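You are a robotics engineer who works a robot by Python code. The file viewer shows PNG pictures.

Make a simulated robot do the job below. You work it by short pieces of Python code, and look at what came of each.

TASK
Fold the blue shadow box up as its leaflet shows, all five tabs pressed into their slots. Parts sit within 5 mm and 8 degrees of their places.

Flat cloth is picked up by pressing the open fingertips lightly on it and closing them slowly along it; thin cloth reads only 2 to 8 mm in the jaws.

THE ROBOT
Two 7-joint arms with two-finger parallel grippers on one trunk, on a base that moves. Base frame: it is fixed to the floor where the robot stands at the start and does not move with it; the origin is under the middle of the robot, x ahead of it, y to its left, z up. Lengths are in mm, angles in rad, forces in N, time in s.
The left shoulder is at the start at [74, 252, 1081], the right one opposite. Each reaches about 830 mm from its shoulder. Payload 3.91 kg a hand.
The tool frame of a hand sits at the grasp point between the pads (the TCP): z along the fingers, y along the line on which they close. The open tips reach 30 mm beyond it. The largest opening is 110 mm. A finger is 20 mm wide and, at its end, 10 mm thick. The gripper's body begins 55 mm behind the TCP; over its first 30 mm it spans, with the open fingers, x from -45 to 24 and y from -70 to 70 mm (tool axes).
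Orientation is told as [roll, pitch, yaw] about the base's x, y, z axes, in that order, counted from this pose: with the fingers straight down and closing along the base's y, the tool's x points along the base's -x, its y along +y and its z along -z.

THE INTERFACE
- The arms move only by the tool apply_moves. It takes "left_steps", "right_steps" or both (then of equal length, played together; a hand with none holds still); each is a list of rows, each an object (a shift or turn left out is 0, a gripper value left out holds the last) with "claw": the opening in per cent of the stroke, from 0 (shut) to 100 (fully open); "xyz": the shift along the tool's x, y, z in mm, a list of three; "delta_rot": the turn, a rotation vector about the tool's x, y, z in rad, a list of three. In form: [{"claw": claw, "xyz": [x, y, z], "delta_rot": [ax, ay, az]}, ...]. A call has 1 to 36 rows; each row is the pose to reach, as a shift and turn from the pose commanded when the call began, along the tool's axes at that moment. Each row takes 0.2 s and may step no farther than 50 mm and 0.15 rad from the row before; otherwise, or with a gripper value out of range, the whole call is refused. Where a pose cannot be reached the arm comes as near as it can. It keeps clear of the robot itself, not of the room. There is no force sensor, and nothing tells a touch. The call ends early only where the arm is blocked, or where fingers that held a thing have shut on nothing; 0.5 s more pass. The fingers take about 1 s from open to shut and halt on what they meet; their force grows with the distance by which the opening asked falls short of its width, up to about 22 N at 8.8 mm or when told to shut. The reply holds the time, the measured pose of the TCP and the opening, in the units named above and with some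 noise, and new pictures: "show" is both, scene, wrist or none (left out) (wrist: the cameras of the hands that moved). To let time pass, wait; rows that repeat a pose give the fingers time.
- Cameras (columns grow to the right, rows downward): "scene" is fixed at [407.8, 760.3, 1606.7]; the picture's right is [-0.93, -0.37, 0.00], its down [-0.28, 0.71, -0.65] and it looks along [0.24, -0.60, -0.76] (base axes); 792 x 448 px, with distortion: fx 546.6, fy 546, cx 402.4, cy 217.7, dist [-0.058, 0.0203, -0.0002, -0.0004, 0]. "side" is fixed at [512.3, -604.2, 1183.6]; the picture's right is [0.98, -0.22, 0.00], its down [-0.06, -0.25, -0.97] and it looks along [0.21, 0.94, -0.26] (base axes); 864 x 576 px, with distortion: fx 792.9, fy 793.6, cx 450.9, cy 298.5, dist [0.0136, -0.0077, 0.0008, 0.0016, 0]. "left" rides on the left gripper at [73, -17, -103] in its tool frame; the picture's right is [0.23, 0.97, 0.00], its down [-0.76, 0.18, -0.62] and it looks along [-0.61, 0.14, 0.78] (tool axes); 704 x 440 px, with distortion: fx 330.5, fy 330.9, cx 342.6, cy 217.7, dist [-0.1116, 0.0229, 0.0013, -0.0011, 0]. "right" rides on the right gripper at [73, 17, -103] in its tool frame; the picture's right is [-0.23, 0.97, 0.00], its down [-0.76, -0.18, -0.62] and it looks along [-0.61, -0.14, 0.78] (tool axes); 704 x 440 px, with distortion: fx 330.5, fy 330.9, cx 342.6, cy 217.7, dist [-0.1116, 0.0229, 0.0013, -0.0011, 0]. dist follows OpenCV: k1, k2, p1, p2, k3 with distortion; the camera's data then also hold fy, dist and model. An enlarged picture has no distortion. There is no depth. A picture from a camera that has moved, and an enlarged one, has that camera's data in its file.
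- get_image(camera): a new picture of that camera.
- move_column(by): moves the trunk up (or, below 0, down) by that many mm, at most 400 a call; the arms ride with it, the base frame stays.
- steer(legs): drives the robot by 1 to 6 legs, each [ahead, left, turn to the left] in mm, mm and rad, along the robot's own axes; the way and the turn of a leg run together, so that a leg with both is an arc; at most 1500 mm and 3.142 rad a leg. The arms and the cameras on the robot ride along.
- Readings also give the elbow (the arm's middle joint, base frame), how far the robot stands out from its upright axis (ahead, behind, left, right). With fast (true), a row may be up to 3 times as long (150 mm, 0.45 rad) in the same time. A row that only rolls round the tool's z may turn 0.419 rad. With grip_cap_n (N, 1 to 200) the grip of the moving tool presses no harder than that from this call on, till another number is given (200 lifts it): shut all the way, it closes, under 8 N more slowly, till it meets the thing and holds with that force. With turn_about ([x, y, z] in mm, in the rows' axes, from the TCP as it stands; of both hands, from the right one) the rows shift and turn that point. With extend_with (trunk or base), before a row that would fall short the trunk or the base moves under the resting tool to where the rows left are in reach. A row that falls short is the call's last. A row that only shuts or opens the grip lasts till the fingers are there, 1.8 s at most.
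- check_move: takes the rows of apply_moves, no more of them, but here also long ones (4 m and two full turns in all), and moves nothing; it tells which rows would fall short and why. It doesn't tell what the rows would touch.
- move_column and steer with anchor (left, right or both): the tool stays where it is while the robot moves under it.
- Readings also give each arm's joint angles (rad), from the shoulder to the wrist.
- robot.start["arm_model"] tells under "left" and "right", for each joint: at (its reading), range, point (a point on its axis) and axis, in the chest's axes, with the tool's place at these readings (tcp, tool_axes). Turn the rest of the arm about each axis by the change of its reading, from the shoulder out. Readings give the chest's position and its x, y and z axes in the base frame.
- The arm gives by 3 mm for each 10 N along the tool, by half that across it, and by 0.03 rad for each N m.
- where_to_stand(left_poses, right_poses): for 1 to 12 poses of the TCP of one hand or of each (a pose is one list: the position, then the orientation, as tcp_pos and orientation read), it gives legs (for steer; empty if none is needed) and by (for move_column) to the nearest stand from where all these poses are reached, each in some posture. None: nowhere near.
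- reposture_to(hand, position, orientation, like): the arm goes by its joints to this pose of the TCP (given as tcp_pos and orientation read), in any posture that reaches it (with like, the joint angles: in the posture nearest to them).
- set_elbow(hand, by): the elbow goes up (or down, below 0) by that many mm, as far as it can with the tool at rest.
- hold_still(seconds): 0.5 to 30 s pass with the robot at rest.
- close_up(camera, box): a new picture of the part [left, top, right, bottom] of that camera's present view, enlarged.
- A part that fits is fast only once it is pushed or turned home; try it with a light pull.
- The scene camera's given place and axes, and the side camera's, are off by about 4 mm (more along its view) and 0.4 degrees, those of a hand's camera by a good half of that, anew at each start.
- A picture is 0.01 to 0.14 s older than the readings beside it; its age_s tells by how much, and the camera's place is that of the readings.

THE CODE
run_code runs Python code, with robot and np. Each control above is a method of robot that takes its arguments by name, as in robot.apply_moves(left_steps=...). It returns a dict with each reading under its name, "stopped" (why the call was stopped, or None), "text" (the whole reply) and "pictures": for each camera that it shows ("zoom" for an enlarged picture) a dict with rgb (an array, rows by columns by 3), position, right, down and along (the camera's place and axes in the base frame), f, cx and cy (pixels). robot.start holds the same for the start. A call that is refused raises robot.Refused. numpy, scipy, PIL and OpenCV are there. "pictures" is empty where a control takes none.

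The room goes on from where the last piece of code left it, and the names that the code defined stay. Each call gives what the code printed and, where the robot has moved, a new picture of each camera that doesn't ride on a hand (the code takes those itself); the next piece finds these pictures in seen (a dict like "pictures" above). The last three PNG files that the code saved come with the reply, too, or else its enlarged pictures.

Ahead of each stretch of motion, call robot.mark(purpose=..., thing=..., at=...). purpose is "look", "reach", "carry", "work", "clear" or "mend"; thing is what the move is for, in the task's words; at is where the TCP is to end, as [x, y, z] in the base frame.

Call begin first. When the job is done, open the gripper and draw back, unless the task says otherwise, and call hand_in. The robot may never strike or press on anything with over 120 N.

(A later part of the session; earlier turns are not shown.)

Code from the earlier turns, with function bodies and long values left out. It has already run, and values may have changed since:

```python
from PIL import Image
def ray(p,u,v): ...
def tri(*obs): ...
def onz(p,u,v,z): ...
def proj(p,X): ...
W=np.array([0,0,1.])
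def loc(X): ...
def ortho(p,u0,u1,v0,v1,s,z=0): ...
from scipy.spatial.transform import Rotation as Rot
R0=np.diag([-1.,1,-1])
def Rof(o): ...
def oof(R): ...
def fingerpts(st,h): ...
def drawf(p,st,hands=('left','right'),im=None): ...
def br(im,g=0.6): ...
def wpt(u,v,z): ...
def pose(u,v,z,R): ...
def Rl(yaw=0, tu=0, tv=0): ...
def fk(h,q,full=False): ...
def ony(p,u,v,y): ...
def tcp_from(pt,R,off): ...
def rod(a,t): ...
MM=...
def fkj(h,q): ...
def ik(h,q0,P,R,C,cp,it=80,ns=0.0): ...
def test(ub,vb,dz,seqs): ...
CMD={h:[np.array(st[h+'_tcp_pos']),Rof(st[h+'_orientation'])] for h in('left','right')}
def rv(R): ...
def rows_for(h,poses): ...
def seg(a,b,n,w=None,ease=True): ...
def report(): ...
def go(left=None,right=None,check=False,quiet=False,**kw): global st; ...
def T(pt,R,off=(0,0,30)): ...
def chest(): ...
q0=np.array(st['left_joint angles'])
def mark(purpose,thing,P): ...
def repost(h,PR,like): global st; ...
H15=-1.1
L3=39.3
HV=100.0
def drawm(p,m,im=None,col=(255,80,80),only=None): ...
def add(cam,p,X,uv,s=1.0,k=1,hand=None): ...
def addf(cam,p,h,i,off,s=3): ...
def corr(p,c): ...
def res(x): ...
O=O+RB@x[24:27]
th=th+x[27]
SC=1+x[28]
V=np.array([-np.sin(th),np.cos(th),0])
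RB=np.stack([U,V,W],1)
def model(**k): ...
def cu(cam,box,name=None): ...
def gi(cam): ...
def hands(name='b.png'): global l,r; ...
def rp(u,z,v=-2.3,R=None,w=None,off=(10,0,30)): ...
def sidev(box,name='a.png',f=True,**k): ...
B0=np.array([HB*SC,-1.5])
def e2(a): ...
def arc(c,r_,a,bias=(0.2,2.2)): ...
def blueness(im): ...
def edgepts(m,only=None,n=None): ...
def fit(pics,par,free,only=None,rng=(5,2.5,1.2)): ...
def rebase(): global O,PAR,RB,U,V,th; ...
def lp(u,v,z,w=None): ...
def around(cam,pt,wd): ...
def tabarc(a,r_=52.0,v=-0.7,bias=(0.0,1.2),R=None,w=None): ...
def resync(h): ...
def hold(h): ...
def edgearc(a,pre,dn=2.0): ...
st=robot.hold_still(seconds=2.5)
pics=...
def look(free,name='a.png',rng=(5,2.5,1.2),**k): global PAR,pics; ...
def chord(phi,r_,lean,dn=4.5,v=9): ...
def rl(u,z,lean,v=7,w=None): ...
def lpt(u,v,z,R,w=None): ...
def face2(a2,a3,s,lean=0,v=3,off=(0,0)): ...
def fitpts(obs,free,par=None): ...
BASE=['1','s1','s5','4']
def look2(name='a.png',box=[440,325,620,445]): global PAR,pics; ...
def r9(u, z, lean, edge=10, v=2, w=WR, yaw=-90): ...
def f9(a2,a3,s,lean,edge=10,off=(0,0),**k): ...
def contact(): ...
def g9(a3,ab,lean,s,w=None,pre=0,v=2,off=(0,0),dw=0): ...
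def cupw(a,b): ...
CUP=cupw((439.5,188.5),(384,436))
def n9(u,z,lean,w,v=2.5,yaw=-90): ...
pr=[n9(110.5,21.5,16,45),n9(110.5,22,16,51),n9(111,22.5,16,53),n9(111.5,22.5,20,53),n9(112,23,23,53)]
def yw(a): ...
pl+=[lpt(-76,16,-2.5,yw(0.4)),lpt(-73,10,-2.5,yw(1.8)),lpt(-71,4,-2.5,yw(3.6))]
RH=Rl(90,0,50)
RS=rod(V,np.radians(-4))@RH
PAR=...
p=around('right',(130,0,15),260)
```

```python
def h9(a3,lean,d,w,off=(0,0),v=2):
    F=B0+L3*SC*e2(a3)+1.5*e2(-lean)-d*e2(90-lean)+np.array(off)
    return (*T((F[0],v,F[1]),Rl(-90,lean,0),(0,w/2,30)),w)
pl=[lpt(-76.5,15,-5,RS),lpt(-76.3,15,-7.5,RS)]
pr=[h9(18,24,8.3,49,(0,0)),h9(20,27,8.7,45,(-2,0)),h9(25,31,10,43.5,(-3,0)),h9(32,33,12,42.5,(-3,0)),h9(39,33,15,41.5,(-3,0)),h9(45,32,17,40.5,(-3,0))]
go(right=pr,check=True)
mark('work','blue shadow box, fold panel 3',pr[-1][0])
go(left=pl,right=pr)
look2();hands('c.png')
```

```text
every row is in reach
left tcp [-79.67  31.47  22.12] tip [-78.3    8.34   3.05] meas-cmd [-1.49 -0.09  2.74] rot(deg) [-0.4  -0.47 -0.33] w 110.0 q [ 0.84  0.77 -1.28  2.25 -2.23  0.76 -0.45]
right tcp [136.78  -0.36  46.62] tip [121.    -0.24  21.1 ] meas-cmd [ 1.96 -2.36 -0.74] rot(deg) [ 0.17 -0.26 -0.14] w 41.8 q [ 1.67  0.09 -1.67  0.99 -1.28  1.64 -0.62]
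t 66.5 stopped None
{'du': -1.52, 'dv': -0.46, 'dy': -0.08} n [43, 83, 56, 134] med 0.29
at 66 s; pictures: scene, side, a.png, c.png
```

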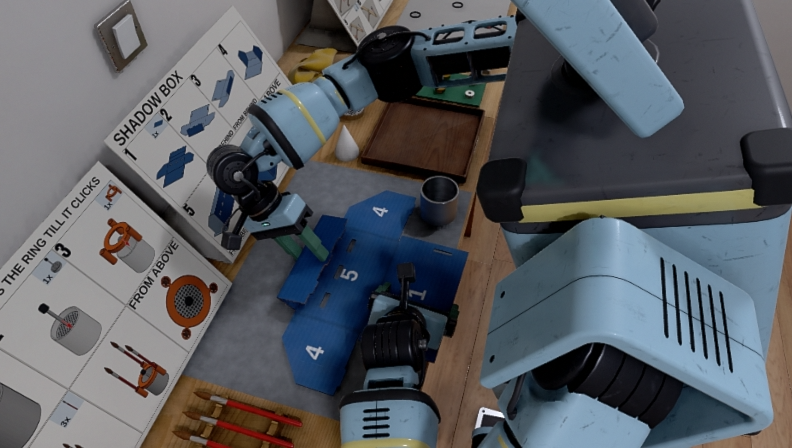

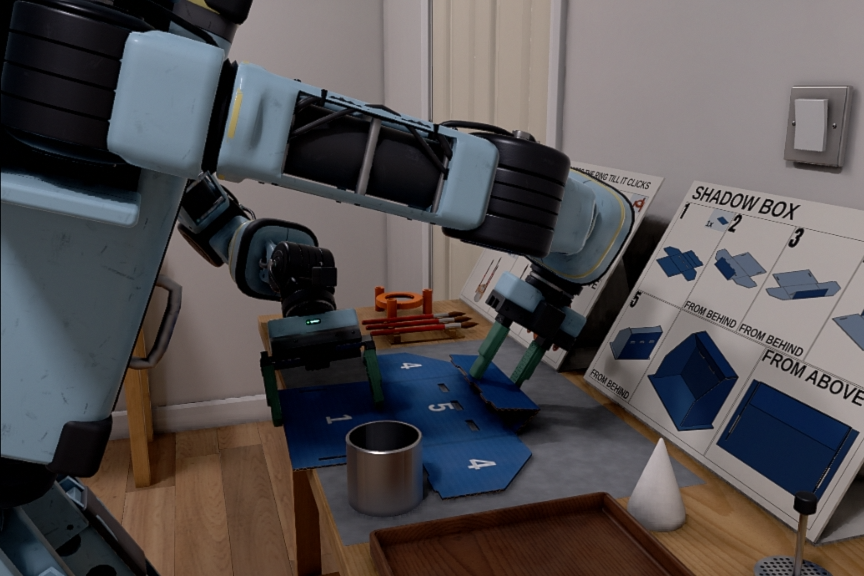

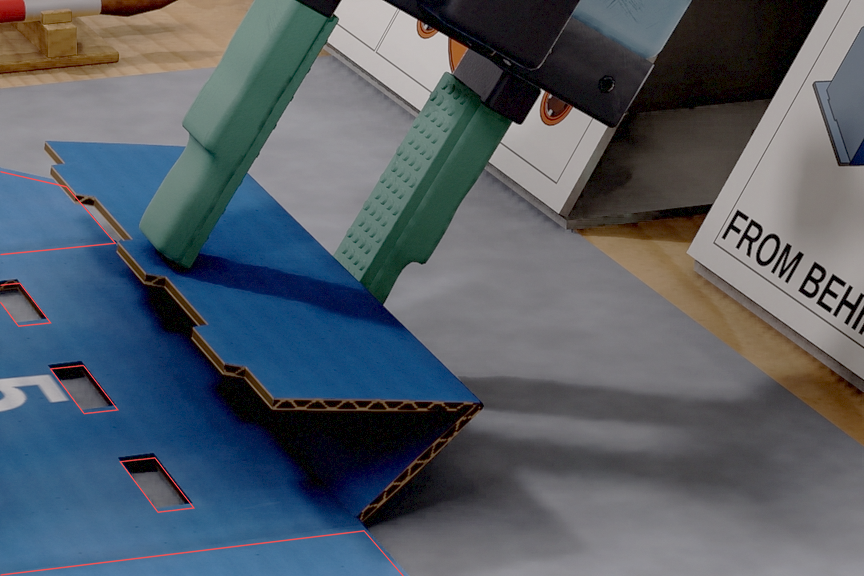

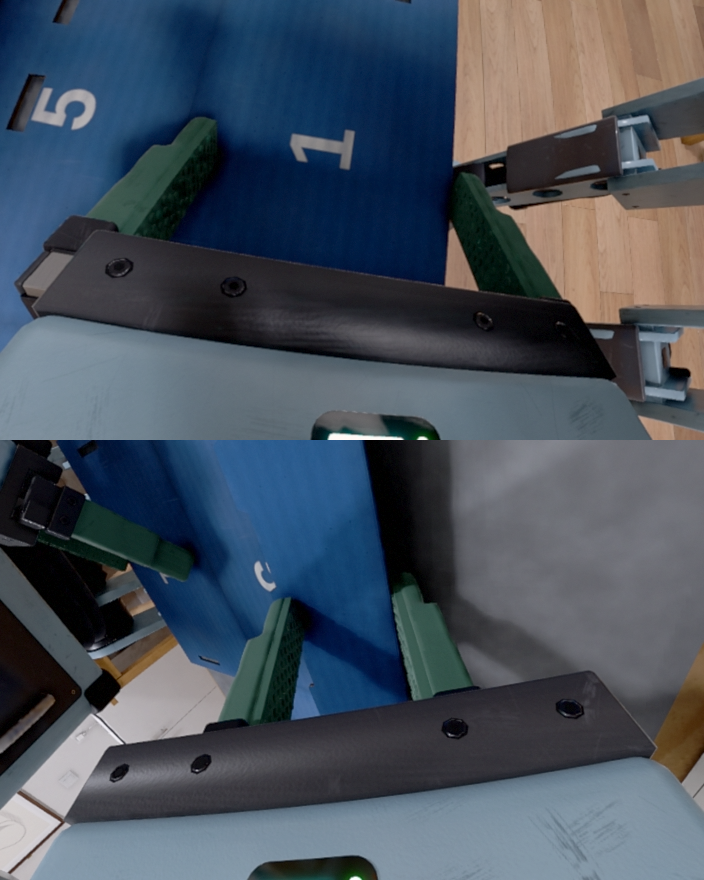

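```python
PAR=fit(pics[:4],PAR,['du','dv','dy','dz','a5'],only=BASE)
rebase();p=pics[0]
PAR=fitpts([(p,'2',0,0,(479,405)),(p,'2',1,0,(273,405)),(p,'2',14,0,(45,145)),(p,'3',0,0,(361,521))],['a2','a3'],dict(PAR,a2=130,a3=42));contact()
pr=[h9(52,28,19,40,(-2.5,0),3),h9(59,23,21,39,(-2.5,0),3),h9(66,18,23,38,(-2.5,0),3),h9(72,13,25,37,(-2.5,0),3),h9(77,9,26.5,36.5,(-2.5,0),3)]
mark('work','blue shadow box, fold panel 3',pr[-1][0])
go(left=hold('left'),right=pr)
look2(box=[420,335,564,431]);hands('c.png')
```

```text
{'du': -2.07, 'dv': -0.35, 'dy': 0.07, 'dz': 0.46, 'a5': 0.62} n [43, 88, 61, 134] med 0.15
{'a2': 132.2, 'a3': 39.5} res [-0.1  0.7 -0.2 -0.3 -0.3  0.2 -1.1  0.2]
A [149.38  23.6 ] tip [92.85 31.8 ]
near outer [96.8  37.36] s 54.0 gap 4.6
near pad [105.31  32.1 ] s 44.8 gap 0.6
far pad [140.86  10.11] s 6.5 gap -16.1
far outer [149.36   4.85] s -2.7 gap -20.1
left tcp [-77.56  31.82  22.12] tip [-76.25   8.69   3.05] meas-cmd [-1.5  -0.18  2.74] rot(deg) [-0.4  -0.43 -0.37] w 110.0 q [ 0.84  0.77 -1.28  2.25 -2.23  0.76 -0.45]
right tcp [109.67   2.34  45.02] tip [105.     2.34  15.38] meas-cmd [ 0.34 -0.66  2.  ] rot(deg) [ 0.   -0.06  0.01] w 37.5 q [ 1.77  0.24 -1.78  1.52 -1.58  1.34 -0.22]
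t 67.9 stopped None
{'du': -0.51, 'dv': 0.15, 'dy': 0.13} n [29, 74, 51, 124] med 0.29
at 68 s; pictures: scene, side, a.png, c.png
```

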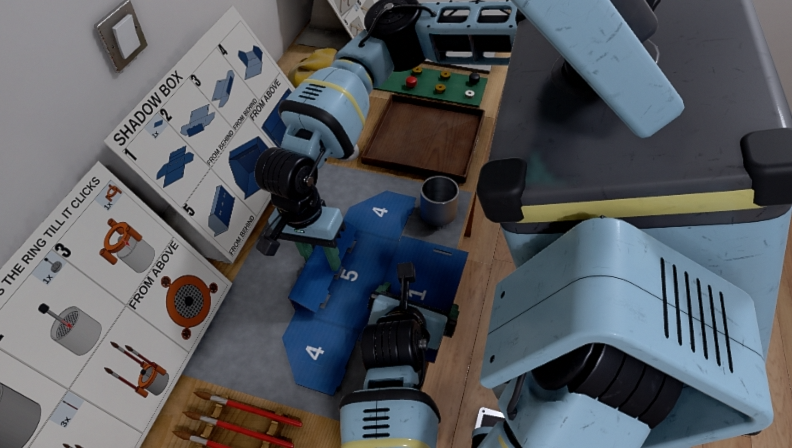

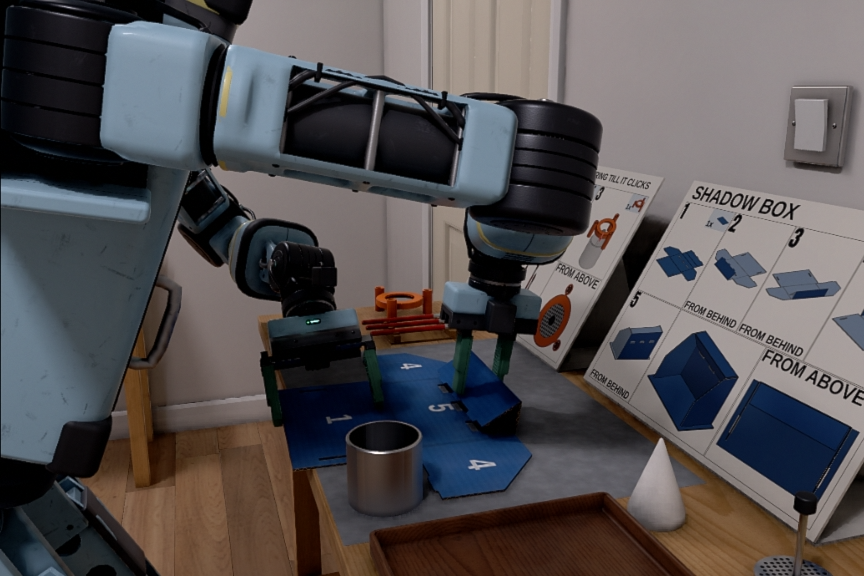

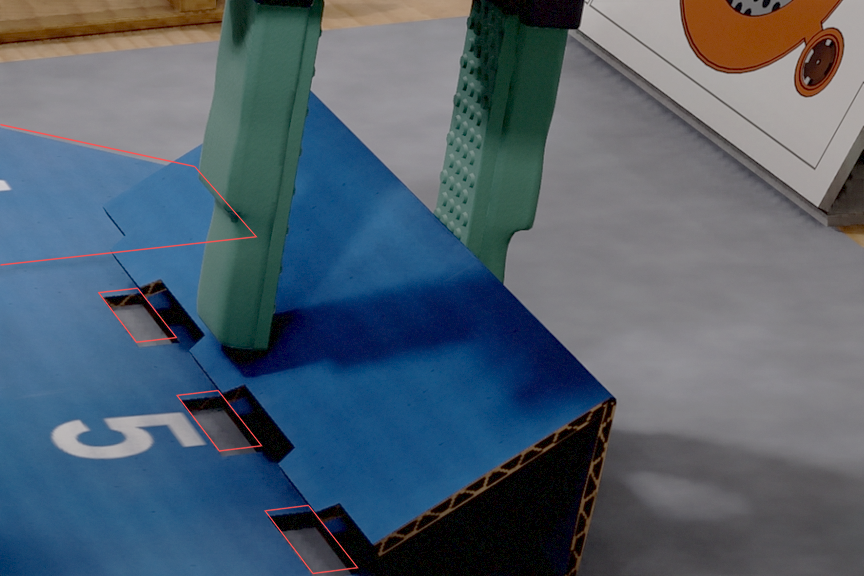

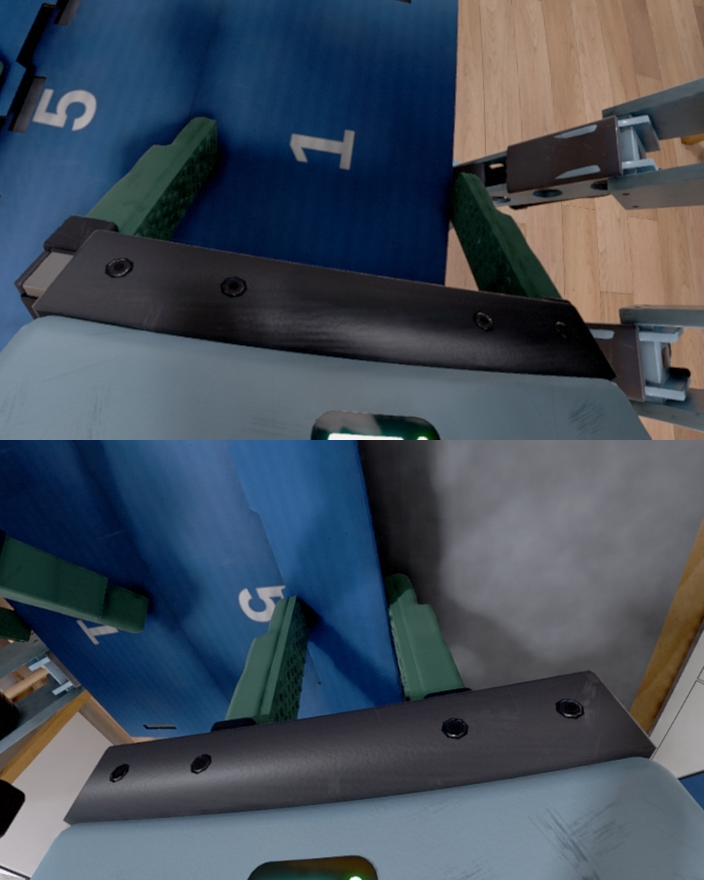

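```python
PAR=fit(pics[:4],dict(PAR,a5=0,dz=0.2),['du','dv','dy','dz','a5'],only=BASE)
rebase();p=pics[0]
PAR=fitpts([(p,'2',0,0,(611,403)),(p,'2',1,-1,(376,544)),(p,'2',14,-1,(104,209))],['a2','a3'],dict(PAR,a2=135,a3=76));contact()
p=around('side',(100,-60,12),100);Image.fromarray(drawm(p,model(side=-1,**PAR),only=['2'],im=drawm(p,model(**PAR),only=['s5'],col=(255,255,0)))).save('a.png')
p=around('scene',(100,50,12),90);Image.fromarray(drawm(p,model(side=-1,**PAR),only=['2'],im=drawm(p,model(**PAR),only=['s5'],col=(255,255,0)))).save('b.png')
```

```text
{'du': 0.13, 'dv': -0.01, 'dy': 0.01, 'dz': 0.46, 'a5': -0.12} n [28, 78, 53, 123] med 0.14
{'a2': 130.5, 'a3': 77.7} res [ 0.4  0.3 -0.3  0.6 -0.1 -0.3]
A [127.38  37.04] tip [77.01 10.12]
near outer [76.48 19.85] s 53.0 gap 7.3
near pad [86.35 18.29] s 45.0 gap 1.3
far pad [123.4   12.47] s 15.1 gap -21.3
far outer [133.28  10.91] s 7.1 gap -27.3
at 68 s; pictures: a.png, b.png
```

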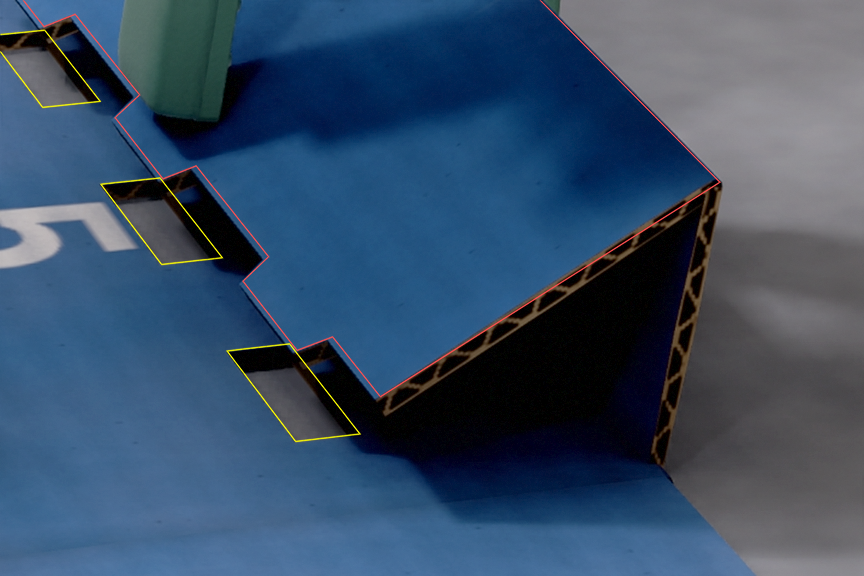

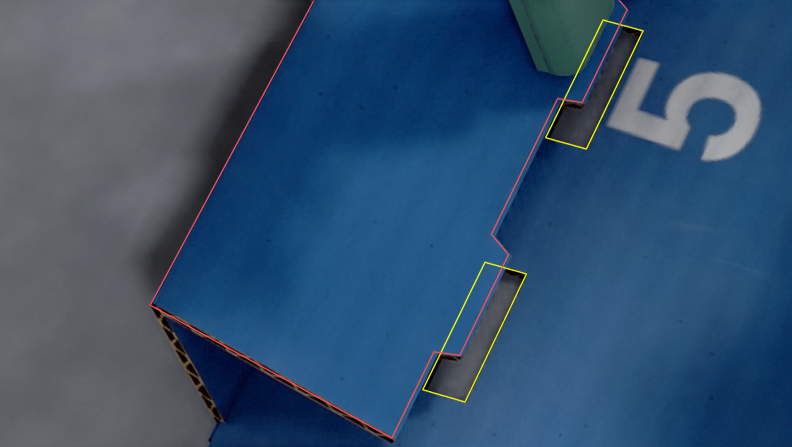

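```python
pr=[n9(87.2,13,7,33,3),n9(87.4,10,4.5,32,3),n9(86.8,7.8,2,32,3),n9(86,6.3,0,32,3)]
mark('work','blue shadow box, three tabs into their slots',pr[-1][0])
go(left=hold('left'),right=pr)
def tabsview(a2=135,a3=90):
    global PAR,pa,pb,pics
    pics=[cu('side',[420,335,564,431]),cu('side',[290,345,470,465]),cu('side',[420,400,585,510]),cu('scene',[255,175,475,400])]
    PAR=fit(pics,PAR,['du','dv','dy','dz','a5'],only=BASE,rng=(3,1.5));PAR.update(a2=a2,a3=a3)
    pa=around('side',(100,-60,12),100);pb=around('scene',(100,50,12),90)
    for p,n in((pa,'a.png'),(pb,'b.png')):
        Image.fromarray(np.vstack([br(p['rgb'],0.5),drawm(p,model(side=-1,**PAR),only=['2','3'],im=drawm(p,model(**PAR),only=['s5'],col=(255,255,0)))])).save(n)
tabsview()
```

```text
left tcp [-77.58  31.83  22.12] tip [-76.27   8.71   3.05] meas-cmd [-1.4  -0.19  2.74] rot(deg) [-0.4  -0.43 -0.37] w 110.0 q [ 0.84  0.77 -1.28  2.25 -2.23  0.76 -0.45]
right tcp [104.24   4.17  37.12] tip [104.15   4.26   7.12] meas-cmd [2.24 1.17 0.82] rot(deg) [ 0.17  0.17 -0.06] w 34.7 q [ 1.78  0.26 -1.83  1.66 -1.76  1.28 -0.06]
t 69.2 stopped None
{'du': 0.05, 'dv': -0.11, 'dy': -0.03, 'dz': 0.48, 'a5': -0.07} n [20, 71, 48, 166] med 0.2
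at 69 s; pictures: scene, side, a.png, b.png
```

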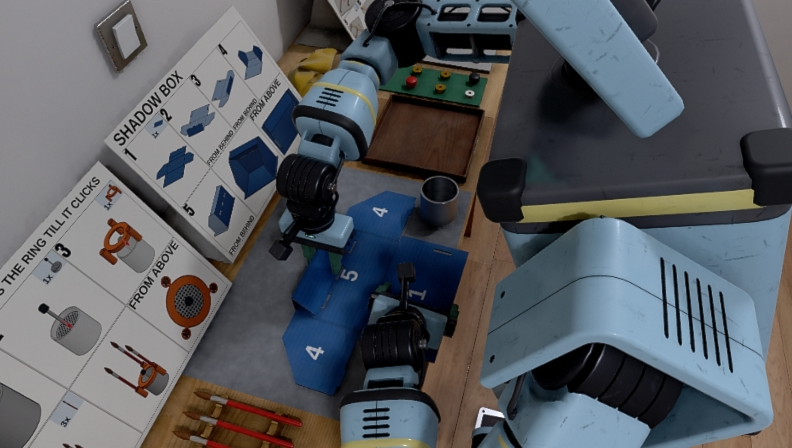

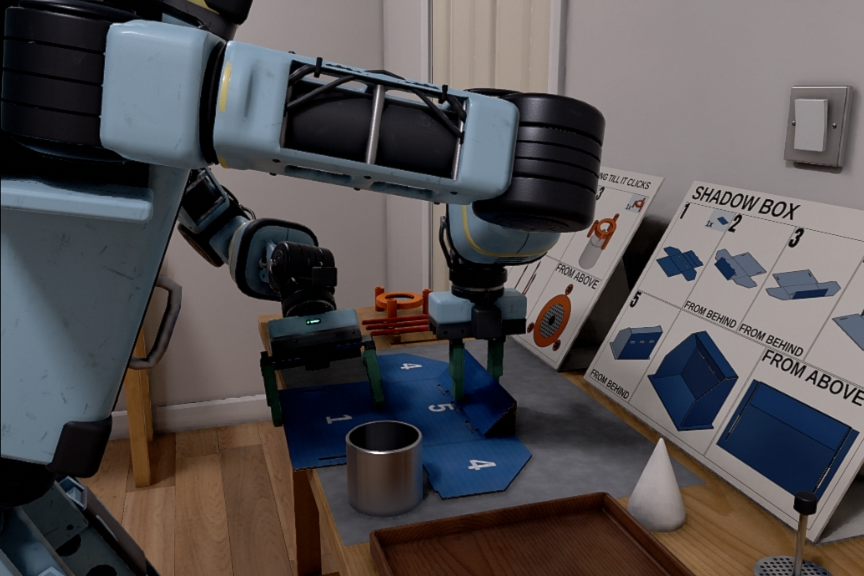

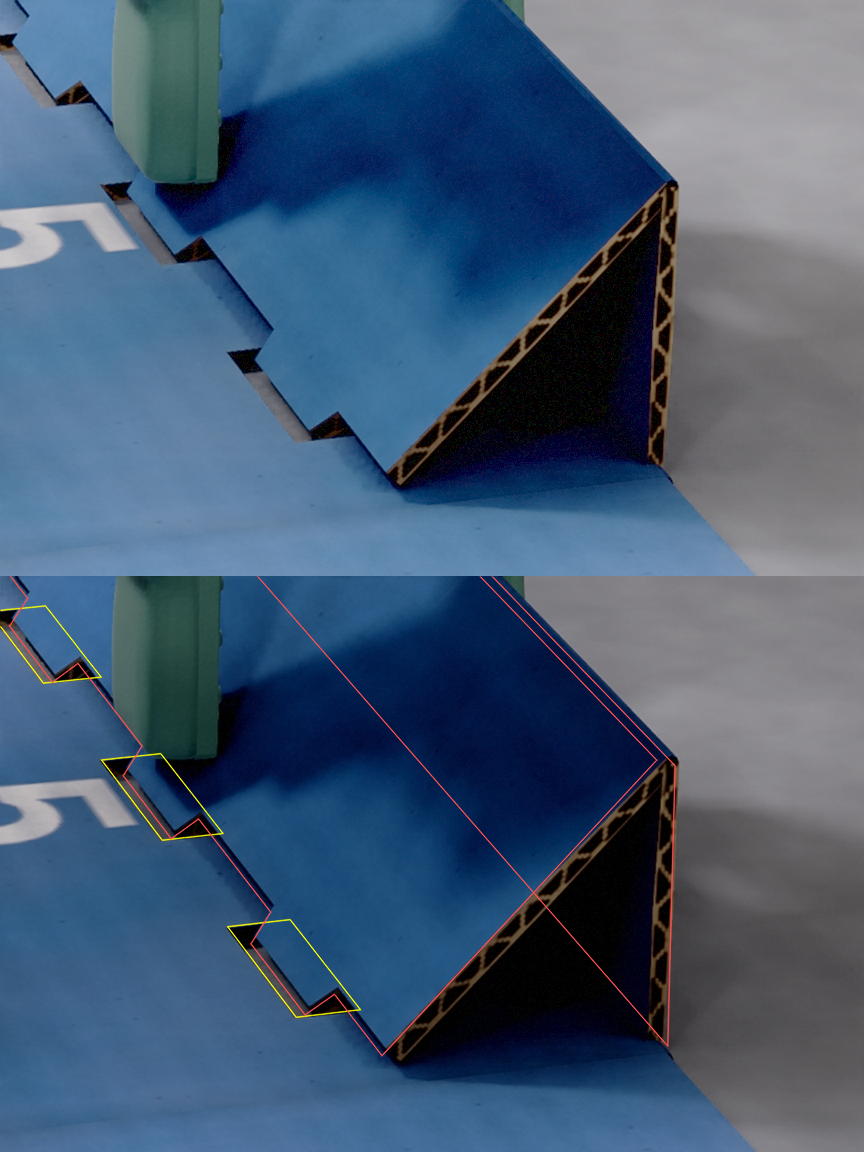

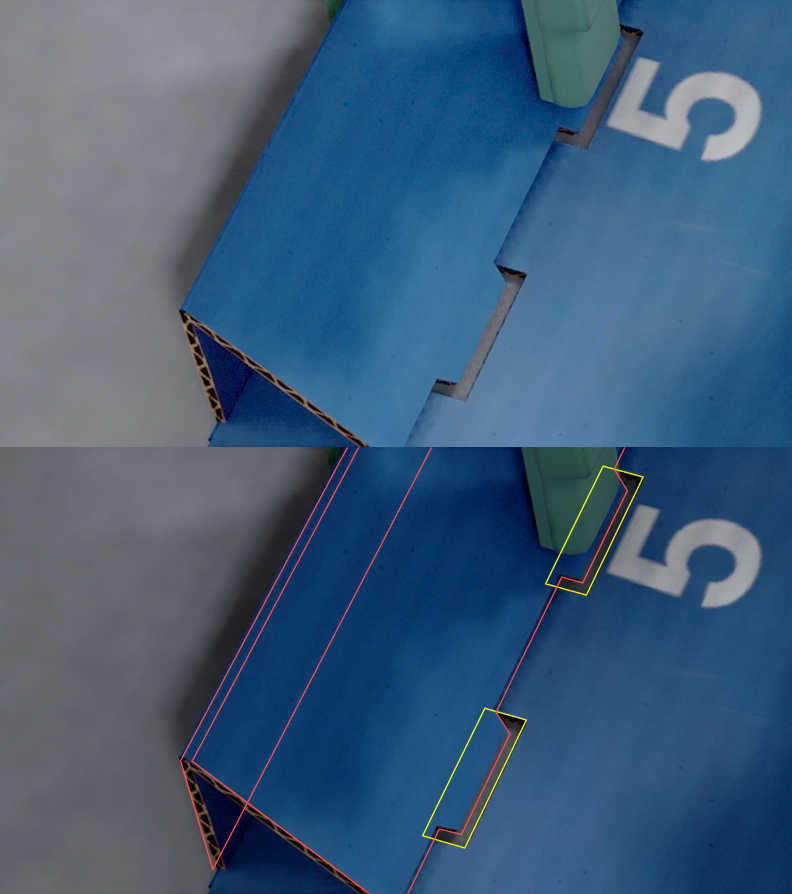

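```python
pa0=pa
pr=[n9(86,4.5,-1,29,3),n9(85.5,2.5,-2,27,3),n9(85,1.5,-2.5,26,3)]
mark('work','blue shadow box, press three tabs home',pr[-1][0])
go(left=hold('left'),right=pr)
tabsview()
```

```text
left tcp [-77.68  31.84  22.12] tip [-76.49   8.71   3.04] meas-cmd [-1.5  -0.18  2.74] rot(deg) [-0.39 -0.32 -0.56] w 110.0 q [ 0.84  0.77 -1.28  2.26 -2.23  0.76 -0.45]
right tcp [103.09   3.45  37.52] tip [103.87   3.47   7.53] meas-cmd [6.42 0.45 5.48] rot(deg) [ 0.06  1.01 -0.23] w 33.5 q [ 1.78  0.26 -1.84  1.68 -1.8   1.28 -0.02]
t 69.9 stopped None
{'du': 0.1, 'dv': -0.13, 'dy': -0.04, 'dz': 0.49, 'a5': 0.19} n [28, 72, 54, 174] med 0.22
at 70 s; pictures: scene, side, a.png, b.png
```

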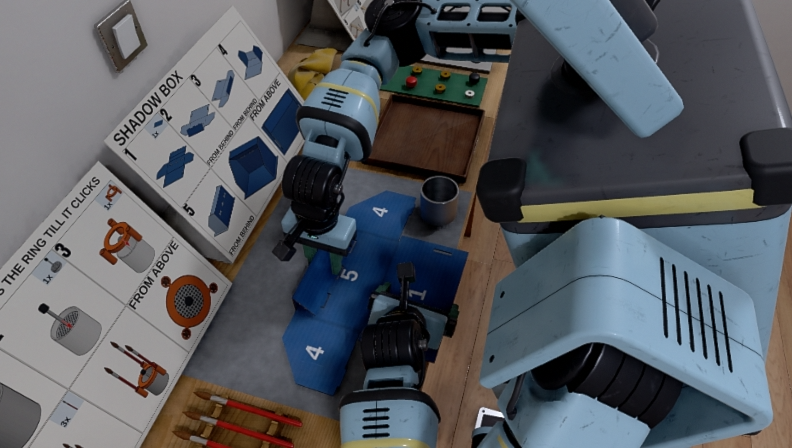

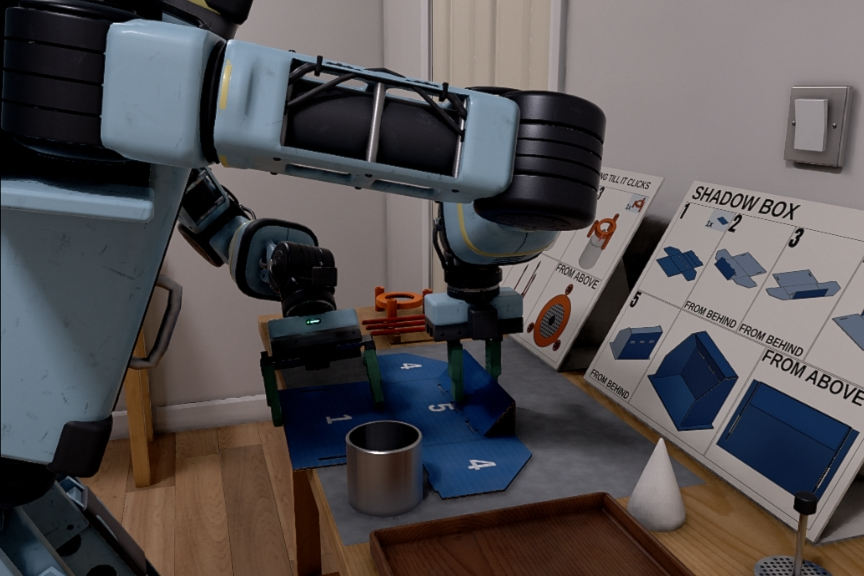

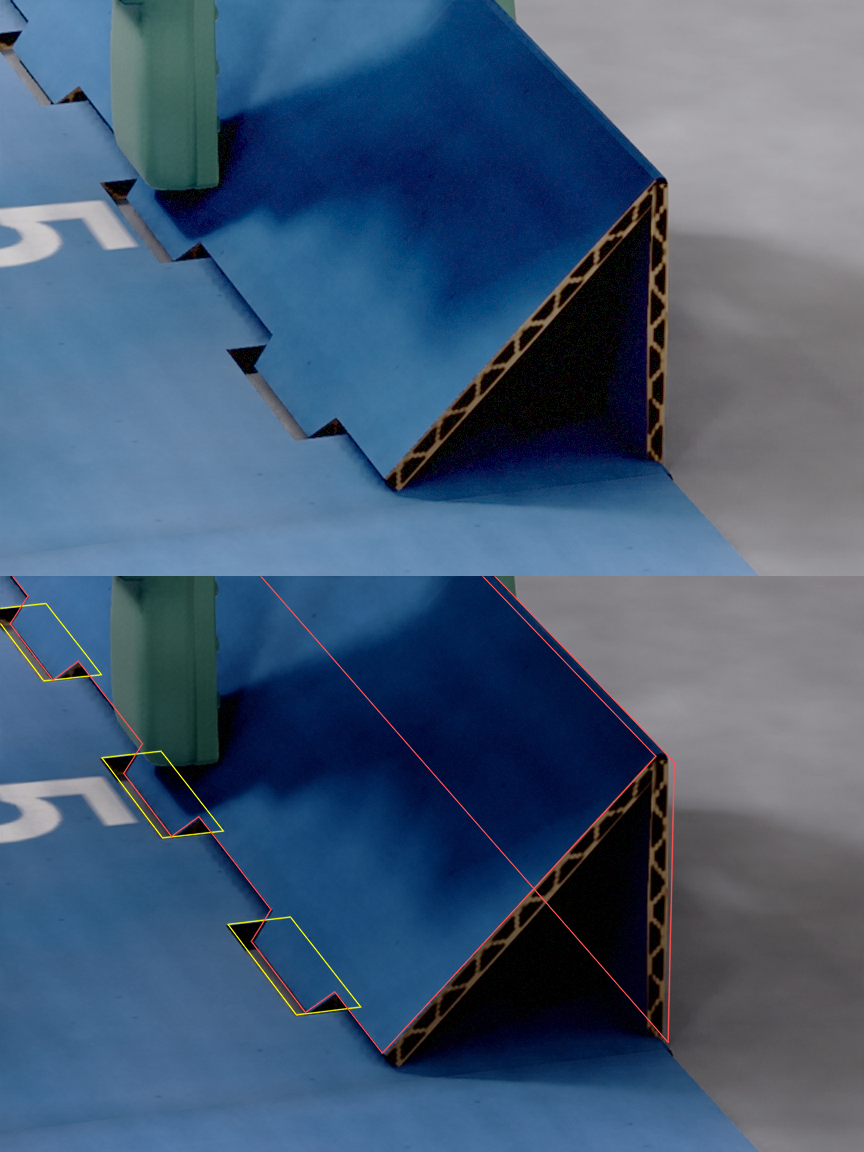

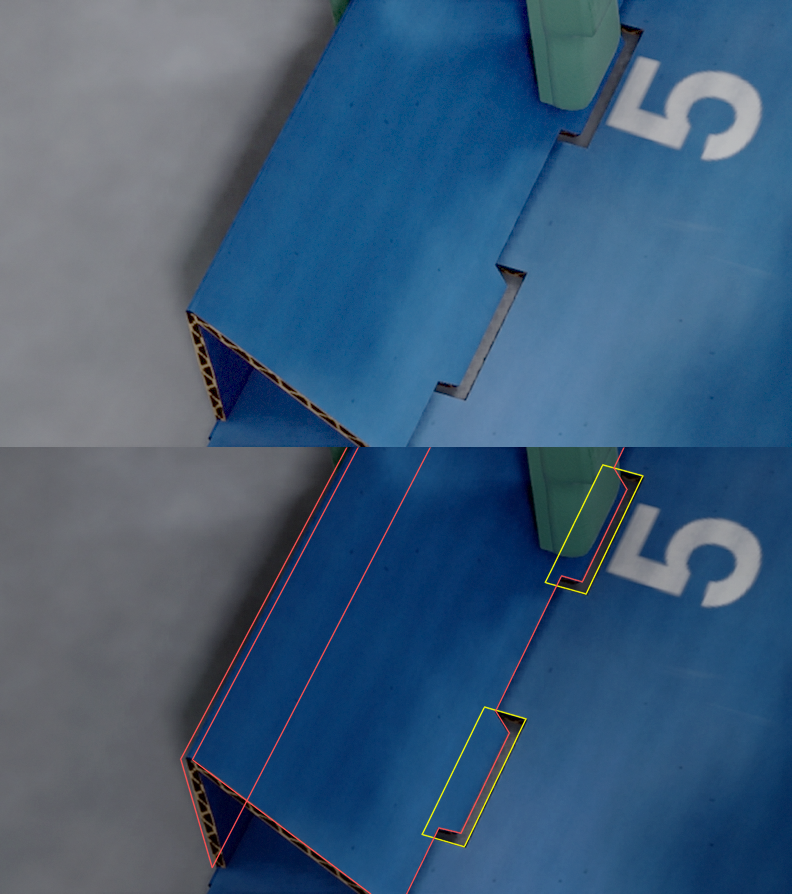

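```python
pa1=pa
pr=[n9(86,5,-1,33,3),n9(84,8.5,0,41,3),n9(82.5,11,0,44,3)]
mark('clear','blue shadow box, folded top',pr[-1][0])
go(left=hold('left'),right=pr)
tabsview()
```

```text
left tcp [-76.6   31.47  21.52] tip [-75.26   8.36   2.43] meas-cmd [-0.42 -0.55  2.14] rot(deg) [-0.34 -0.47 -0.33] w 110.0 q [ 0.84  0.77 -1.28  2.25 -2.23  0.76 -0.44]
right tcp [103.72   2.2   40.22] tip [103.6    2.17  10.22] meas-cmd [-0.78 -0.8  -0.78] rot(deg) [-0.06  0.23 -0.06] w 43.9 q [ 1.78  0.26 -1.83  1.66 -1.76  1.29 -0.06]
t 71.0 stopped None
{'du': 1.41, 'dv': -0.13, 'dy': 0.0, 'dz': 0.48, 'a5': 0.2} n [24, 69, 58, 167] med 0.21
at 71 s; pictures: scene, side, a.png, b.png
```

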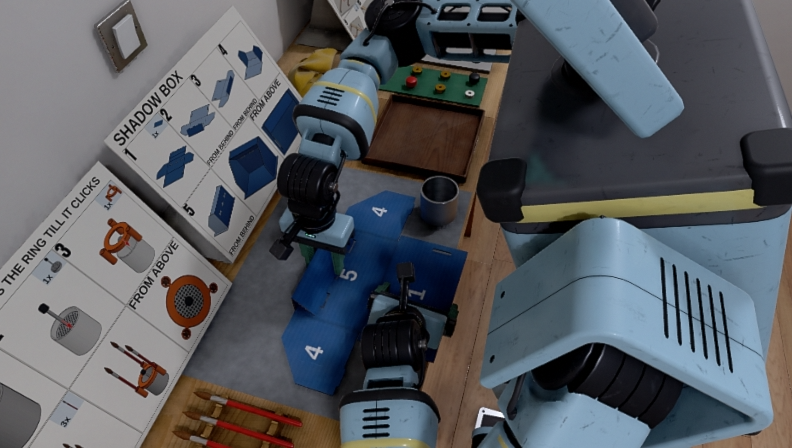

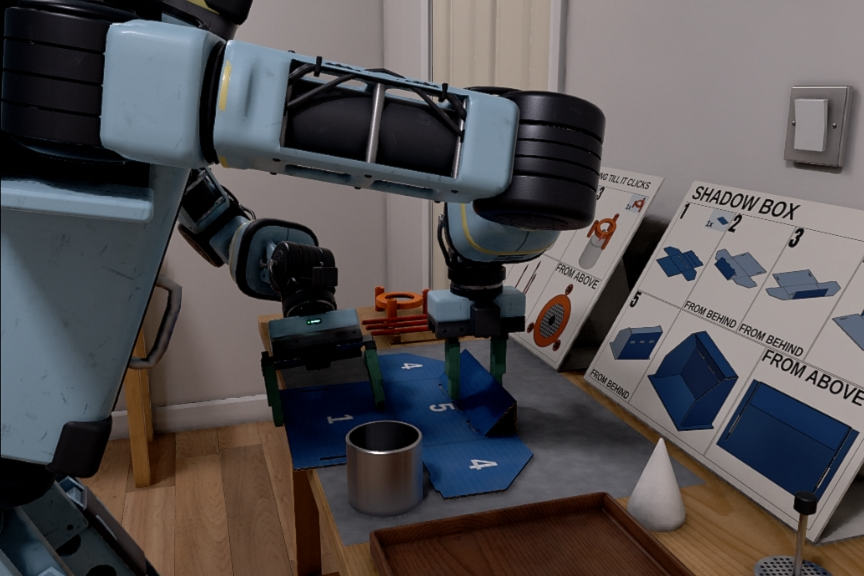

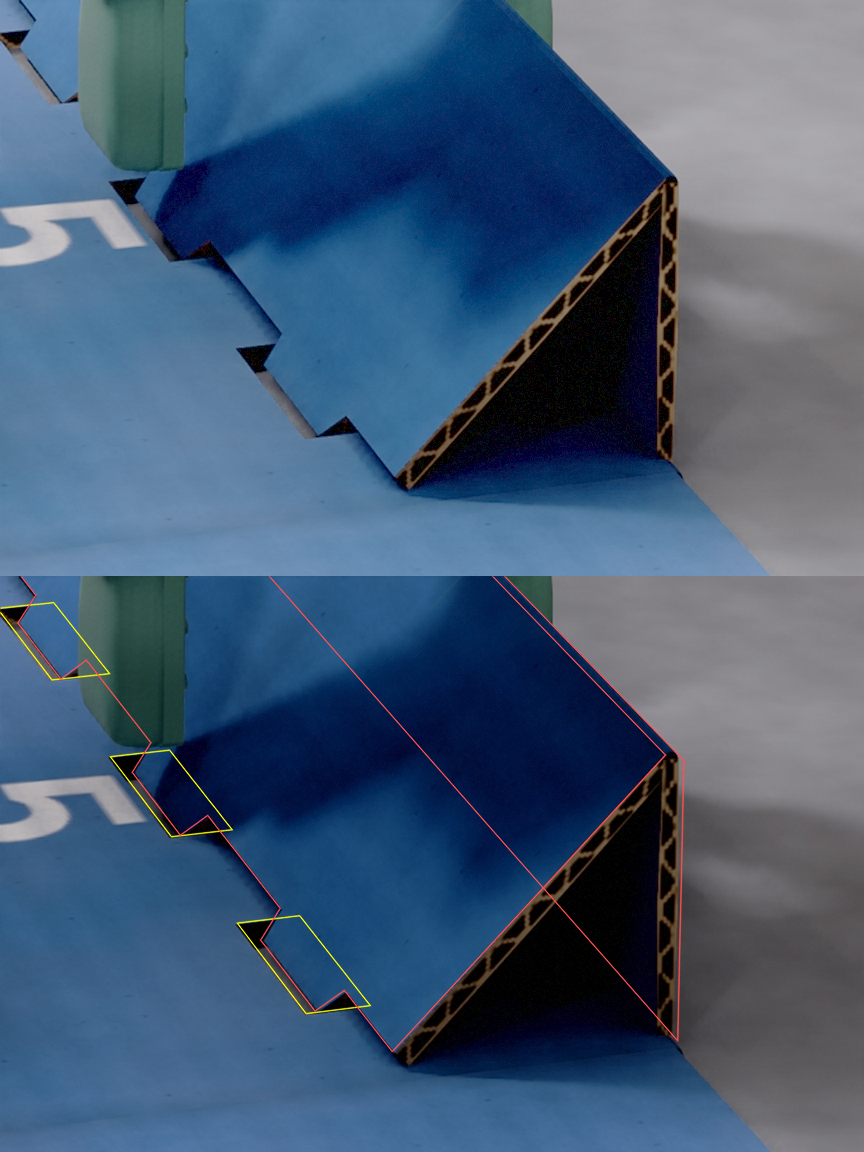

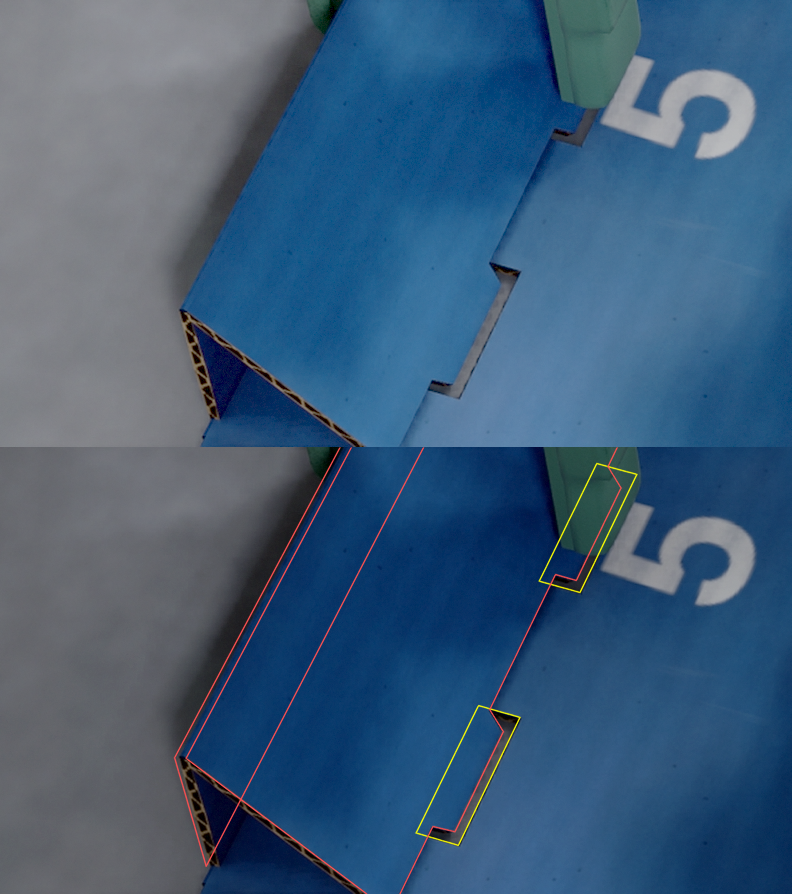

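```python
PAR.update(a2=135,a3=91);rebase();print(O,np.degrees(th),loc([*st['robot x, y, heading'][:2],0]),'cup',loc(CUP))
Cn,cpn=chest();hd=st['robot x, y, heading'][2];Rh=rod(W,hd)
Cb=Rh.T@Cn;cb=Rh.T@(cpn-np.array([*st['robot x, y, heading'][:2],0]))
H5=np.array([H15*SC,0,-1.5])
def side_pose(s,a5,l0,ab=(45,62),yaw=0,dv=0,off=(0,0)):
    p=H5+rod(np.array([0,-1.,0]),np.radians(a5))@np.array([ab[0],s*(HV*SC+dv),ab[1]])+np.array([off[0],0,off[1]])
    return T(p,Rl(yaw,l0-a5,0))
def margin(h,q): rg=MM[h]['rg'];return np.minimum(q-rg[:,0],rg[:,1]-q).min()
for ub in(-440,-480,-520):
  for l0 in(30,40):
    for yaw in(0,180):
        b=wpt(ub,0,0);b[2]=0;C2=RB@Cb;cp2=b+RB@cb
        q=np.array([1.8,0.3,-1.7,1.2,-1.3,1.5,-2.2 if yaw==0 else 0.9]);out=[]
        for a5 in range(0,91,15):
            q,e=ik('right',q,*side_pose(-1,a5,l0,yaw=yaw),C2,cp2,ns=0.25,it=50);out.append((round(margin('right',q),2),round(e,3)))
            if a5==0:q0=q
        print(ub,l0,yaw,[tuple(map(float,o)) for o in out],q0,q,loc(C2@fkj('right',q)[2][3]+cp2).round())
```

```text
[641.74 282.26 802.88] 3.5974309711829275 [-337.57   -5.79 -802.88] cup [ -51.54 -195.1    62.42]
-440 30 0 [(0.36, 0.0), (0.55, 0.0), (0.65, 0.0), (0.39, 0.0), (0.21, 0.0), (0.13, 0.0), (0.0, 0.0)] [ 1.82  0.25 -1.79  1.09 -1.18  1.65 -2.32] [ 1.94 -0.03 -2.57  2.34 -2.83  1.89 -0.4 ] [ -57. -227.  355.]
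-440 30 180 [(0.38, 0.0), (0.57, 0.0), (0.65, 0.0), (0.39, 0.0), (0.21, 0.0), (0.13, 0.0), (0.0, 0.0)] [ 1.84  0.24 -1.83  1.09 -1.14  1.63  0.81] [ 1.94 -0.03 -2.57  2.34 -2.83  1.89  2.74] [ -57. -227.  355.]
-440 40 0 [(0.24, 0.0), (0.46, 0.0), (0.61, 0.0), (0.52, 0.0), (0.29, 0.0), (0.15, 0.0), (0.1, 0.0)] [ 1.83  0.11 -1.95  0.8  -0.95  1.77 -2.5 ] [ 1.99  0.11 -2.45  2.38 -2.76  1.71 -0.55] [ -55. -270.  373.]
-440 40 180 [(0.25, 0.0), (0.49, 0.0), (0.62, 0.0), (0.52, 0.0), (0.29, 0.0), (0.15, 0.0), (0.09, 0.0)] [ 1.84  0.1  -1.98  0.79 -0.92  1.76  0.63] [ 1.99  0.12 -2.45  2.38 -2.77  1.71  2.59] [ -56. -271.  372.]
-480 30 0 [(0.28, 0.0), (0.52, 0.0), (0.65, 0.0), (0.53, 0.0), (0.32, 0.0), (0.18, 0.0), (0.0, 0.001)] [ 1.81  0.11 -1.8   0.76 -1.17  1.72 -2.5 ] [ 2.01  0.02 -2.57  2.27 -2.85  1.75 -0.45] [ -95. -243.  377.]
-480 30 180 [(0.3, 0.0), (0.54, 0.0), (0.66, 0.0), (0.53, 0.0), (0.32, 0.0), (0.17, 0.0), (0.0, 0.001)] [ 1.82  0.11 -1.83  0.76 -1.14  1.71  0.64] [ 2.01  0.02 -2.57  2.27 -2.85  1.75  2.69] [ -95. -243.  377.]
-480 40 0 [(0.05, 0.067), (0.37, 0.0), (0.58, 0.0), (0.66, 0.0), (0.41, 0.0), (0.26, 0.0), (0.09, 0.0)] [ 1.74 -0.12 -1.74  0.26 -1.23  1.95 -2.75] [ 2.04  0.17 -2.44  2.3  -2.77  1.57 -0.63] [ -97. -289.  389.]
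-480 40 180 [(0.06, 0.067), (0.39, 0.0), (0.59, 0.0), (0.66, 0.0), (0.41, 0.0), (0.26, 0.0), (0.09, 0.0)] [ 1.74 -0.12 -1.75  0.26 -1.21  1.95  0.39] [ 2.03  0.17 -2.44  2.3  -2.77  1.57  2.51] [ -97. -290.  387.]
-520 30 0 [(0.19, 0.043), (0.48, 0.0), (0.65, 0.0), (0.68, 0.0), (0.45, 0.0), (0.19, 0.0), (0.0, 0.001)] [ 1.78 -0.1  -1.83  0.28 -1.18  1.82 -2.75] [ 2.05  0.06 -2.57  2.18 -2.86  1.61 -0.5 ] [-135. -255.  393.]
-520 30 180 [(0.19, 0.043), (0.5, 0.0), (0.65, 0.0), (0.68, 0.0), (0.45, 0.0), (0.18, 0.0), (0.0, 0.001)] [ 1.78 -0.1  -1.84  0.28 -1.17  1.82  0.39] [ 2.05  0.06 -2.57  2.18 -2.86  1.61  2.64] [-135. -255.  393.]
-520 40 0 [(0.1, 0.173), (0.32, 0.0), (0.55, 0.0), (0.68, 0.0), (0.55, 0.0), (0.35, 0.0), (0.1, 0.0)] [ 1.81 -0.11 -1.91  0.28 -1.02  1.91 -2.76] [ 2.06  0.22 -2.42  2.2  -2.77  1.45 -0.71] [-139. -305.  396.]
-520 40 180 [(0.1, 0.175), (0.33, 0.0), (0.57, 0.0), (0.68, 0.0), (0.55, 0.0), (0.33, 0.0), (0.09, 0.0)] [ 1.81 -0.11 -1.93  0.28 -1.    1.91  0.38] [ 2.05  0.23 -2.42  2.2  -2.77  1.45  2.42] [-140. -307.  395.]
at 71 s; pictures: none, as the robot has not moved
```

```python
from scipy.interpolate import CubicSpline
def path(h,keys,n,ws=None):
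    ks=[tuple(CMD[h])]+[k[:2] for k in keys];Ps=np.array([k[0] for k in ks]);R_0=ks[0][1];rs=np.array([rv(R_0.T@k[1]) for k in ks])
    d=np.maximum(np.linalg.norm(np.diff(Ps,axis=0),axis=1),np.linalg.norm(np.diff(rs,axis=0),axis=1)*200);t=np.r_[0,np.cumsum(d)]/d.sum()
    s=np.arange(1,n+1)/n;s=0.6*s+0.4*s*s*(3-2*s)
    P=CubicSpline(t,Ps,bc_type='natural')(s);r_=CubicSpline(t,rs,bc_type='natural')(s)
    return [(P[i],R_0@Rot.from_rotvec(r_[i]).as_matrix(),(ws(i/(n-1)) if callable(ws) else ws)) for i in range(n)]
def steps(h,p):
    a=[tuple(CMD[h])]+p;return max(np.linalg.norm(y[0]-x[0]) for x,y in zip(a,a[1:])).round(1),max(np.linalg.norm(rv(x[1].T@y[1])) for x,y in zip(a,a[1:])).round(3)
RH=Rl(90,0,50);HS=HV*SC;LS=114*SC
def sp(s,vout,z,lean,w,u=32,fwd=0):
    # outer pad's tip edge at |v|=vout
    R=RB@rod(np.array([1.,0,0]),np.radians(-s*lean))@rod(np.array([0,1.,0]),np.radians(fwd))@R0
    return (*T((u,s*vout,z),R,(0,s*w/2,30)),w)
pr=path('right',[T((104,-6,45),Rl(-84)),T((80,-70,62),Rl(-48)),sp(-1,219,22,2,110)],14,lambda s:44 if s<0.2 else 110)
pl=path('left',[lpt(-78,15,10,RS),lpt(-50,14,24,RH),lpt(-5,12,24,RH),lpt(15,10,16,RH)],11,lambda s:110 if s<0.35 else 80)
print(steps('left',pl),steps('right',pr));go(left=pl,right=pr,check=True)
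mark('reach','blue shadow box, right side panel 4',pr[-1][0])
go(left=pl,right=pr)
st=robot.steer(legs=[[-112,10,-0.06]],anchor='both');report();print(st['text'][-420:],loc([*st['robot x, y, heading'][:2],0]))
hands('c.png')
```

```text
(np.float64(14.8), np.float64(0.029)) (np.float64(19.1), np.float64(0.156))
every row is in reach
Traceback (most recent call last):
  File "code64", line 20, in <module>
    go(left=pl,right=pr)
    ~~^^^^^^^^^^^^^^^^^^
  File "code16", line 30, in go
    st=robot.apply_moves(**args,**kw)
Refused: row 6 steps farther than a row can; nothing moved
at 71 s; pictures: scene, side
```

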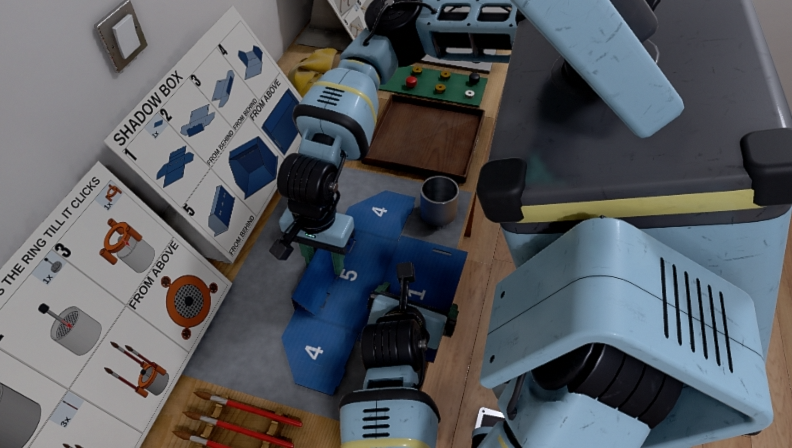

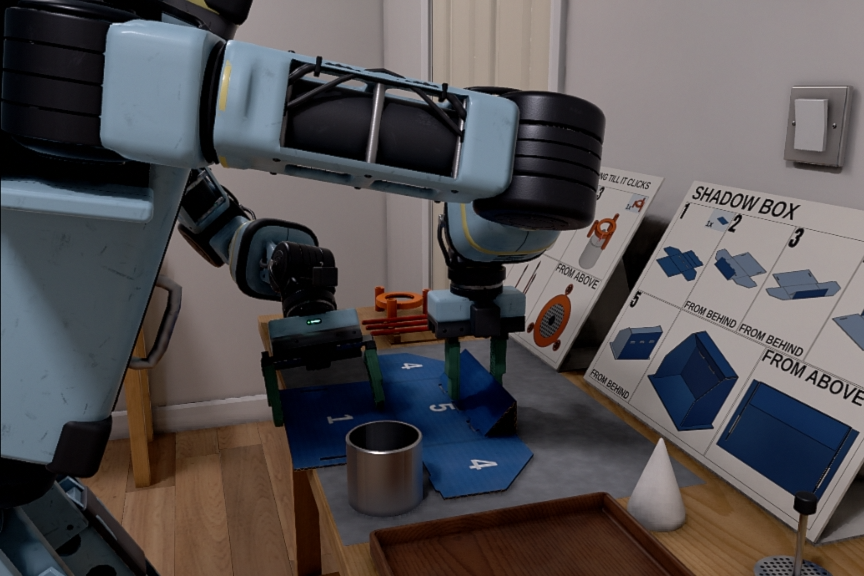

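```python
pr=path('right',[T((104,-1,30),Rl(-88)),T((103,-12,52),Rl(-81)),T((78,-78,62),Rl(-44)),sp(-1,219,22,2,110)],16,lambda s:44 if s<0.2 else 110)
pl=path('left',[lpt(-78,15,10,RS),lpt(-50,14,24,RH),lpt(-5,12,24,RH),lpt(15,10,16,RH)],16,lambda s:110 if s<0.35 else 80)
print(steps('left',pl),steps('right',pr));print([loc(P+R@np.array([0,22,30])).round(1).tolist() for P,R,w in pr[:6]])
mark('reach','blue shadow box, right side panel 4',pr[-1][0])
go(left=pl,right=pr)
st=robot.steer(legs=[[-112,10,-0.06]],anchor='both');report();print(st['text'][-420:],loc([*st['robot x, y, heading'][:2],0]))
hands('c.png')
```

```text
(np.float64(10.3), np.float64(0.021)) (np.float64(17.9), np.float64(0.118))
[[125.8, 1.0, 24.4], [125.8, -3.4, 40.2], [124.2, -10.4, 55.4], [121.3, -18.5, 66.5], [116.9, -27.3, 72.3], [111.2, -36.8, 73.2]]
left tcp [14.58 26.88 42.92] tip [14.35  3.97 23.55] meas-cmd [-0.42  0.33 -0.03] rot(deg) [ 0.21  0.41 -0.23] w 80.0 q [ 1.03  0.66 -1.2   2.02 -1.86  0.86 -0.59]
right tcp [  30.55 -165.3    53.22] tip [  30.49 -164.22   23.24] meas-cmd [-1.45 -0.22 -0.68] rot(deg) [0.06 0.11 0.07] w 109.6 q [ 1.9   0.8  -2.02  2.21 -1.89  1.18 -1.6 ]
t 75.3 stopped None
left tcp [16.28 26.87 42.52] tip [16.14  3.85 23.29] meas-cmd [ 1.28  0.32 -0.43] rot(deg) [-0.13  0.15 -0.21] w 80.0 q [ 1.14  0.56 -1.12  1.67 -1.62  0.92 -0.84]
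right tcp [  33.69 -164.7    52.42] tip [  33.48 -163.62   22.44] meas-cmd [ 1.69  0.38 -1.48] rot(deg) [0.06 0.4  0.18] w 109.6 q [ 1.91  0.62 -1.94  1.75 -1.66  1.16 -2.  ]
t 78.3 stopped None
ntation: [0.036, 0.007, 0.066]
right_grip_width: 109.6
right_joint angles: [1.906, 0.623, -1.939, 1.745, -1.656, 1.161, -2.0]
right_elbow: [563.1, -142.7, 1161.4]
trunk travel left (down, up): [-444.0, 71.0]
robot x, y, heading: [194.8, 256.8, 0.069]
stands out: [529.0, 280.0, 482.0, 499.0]
chest position: [228.5, 256.8, 1192.9]
chest axes: [[0.9276, 0.0636, -0.3681], [-0.0684, 0.9977, 0.0], [0.3672, 0.0252, 0.9298]] [-447.66    2.64 -802.88]
at 78 s; pictures: scene, side, c.png
```

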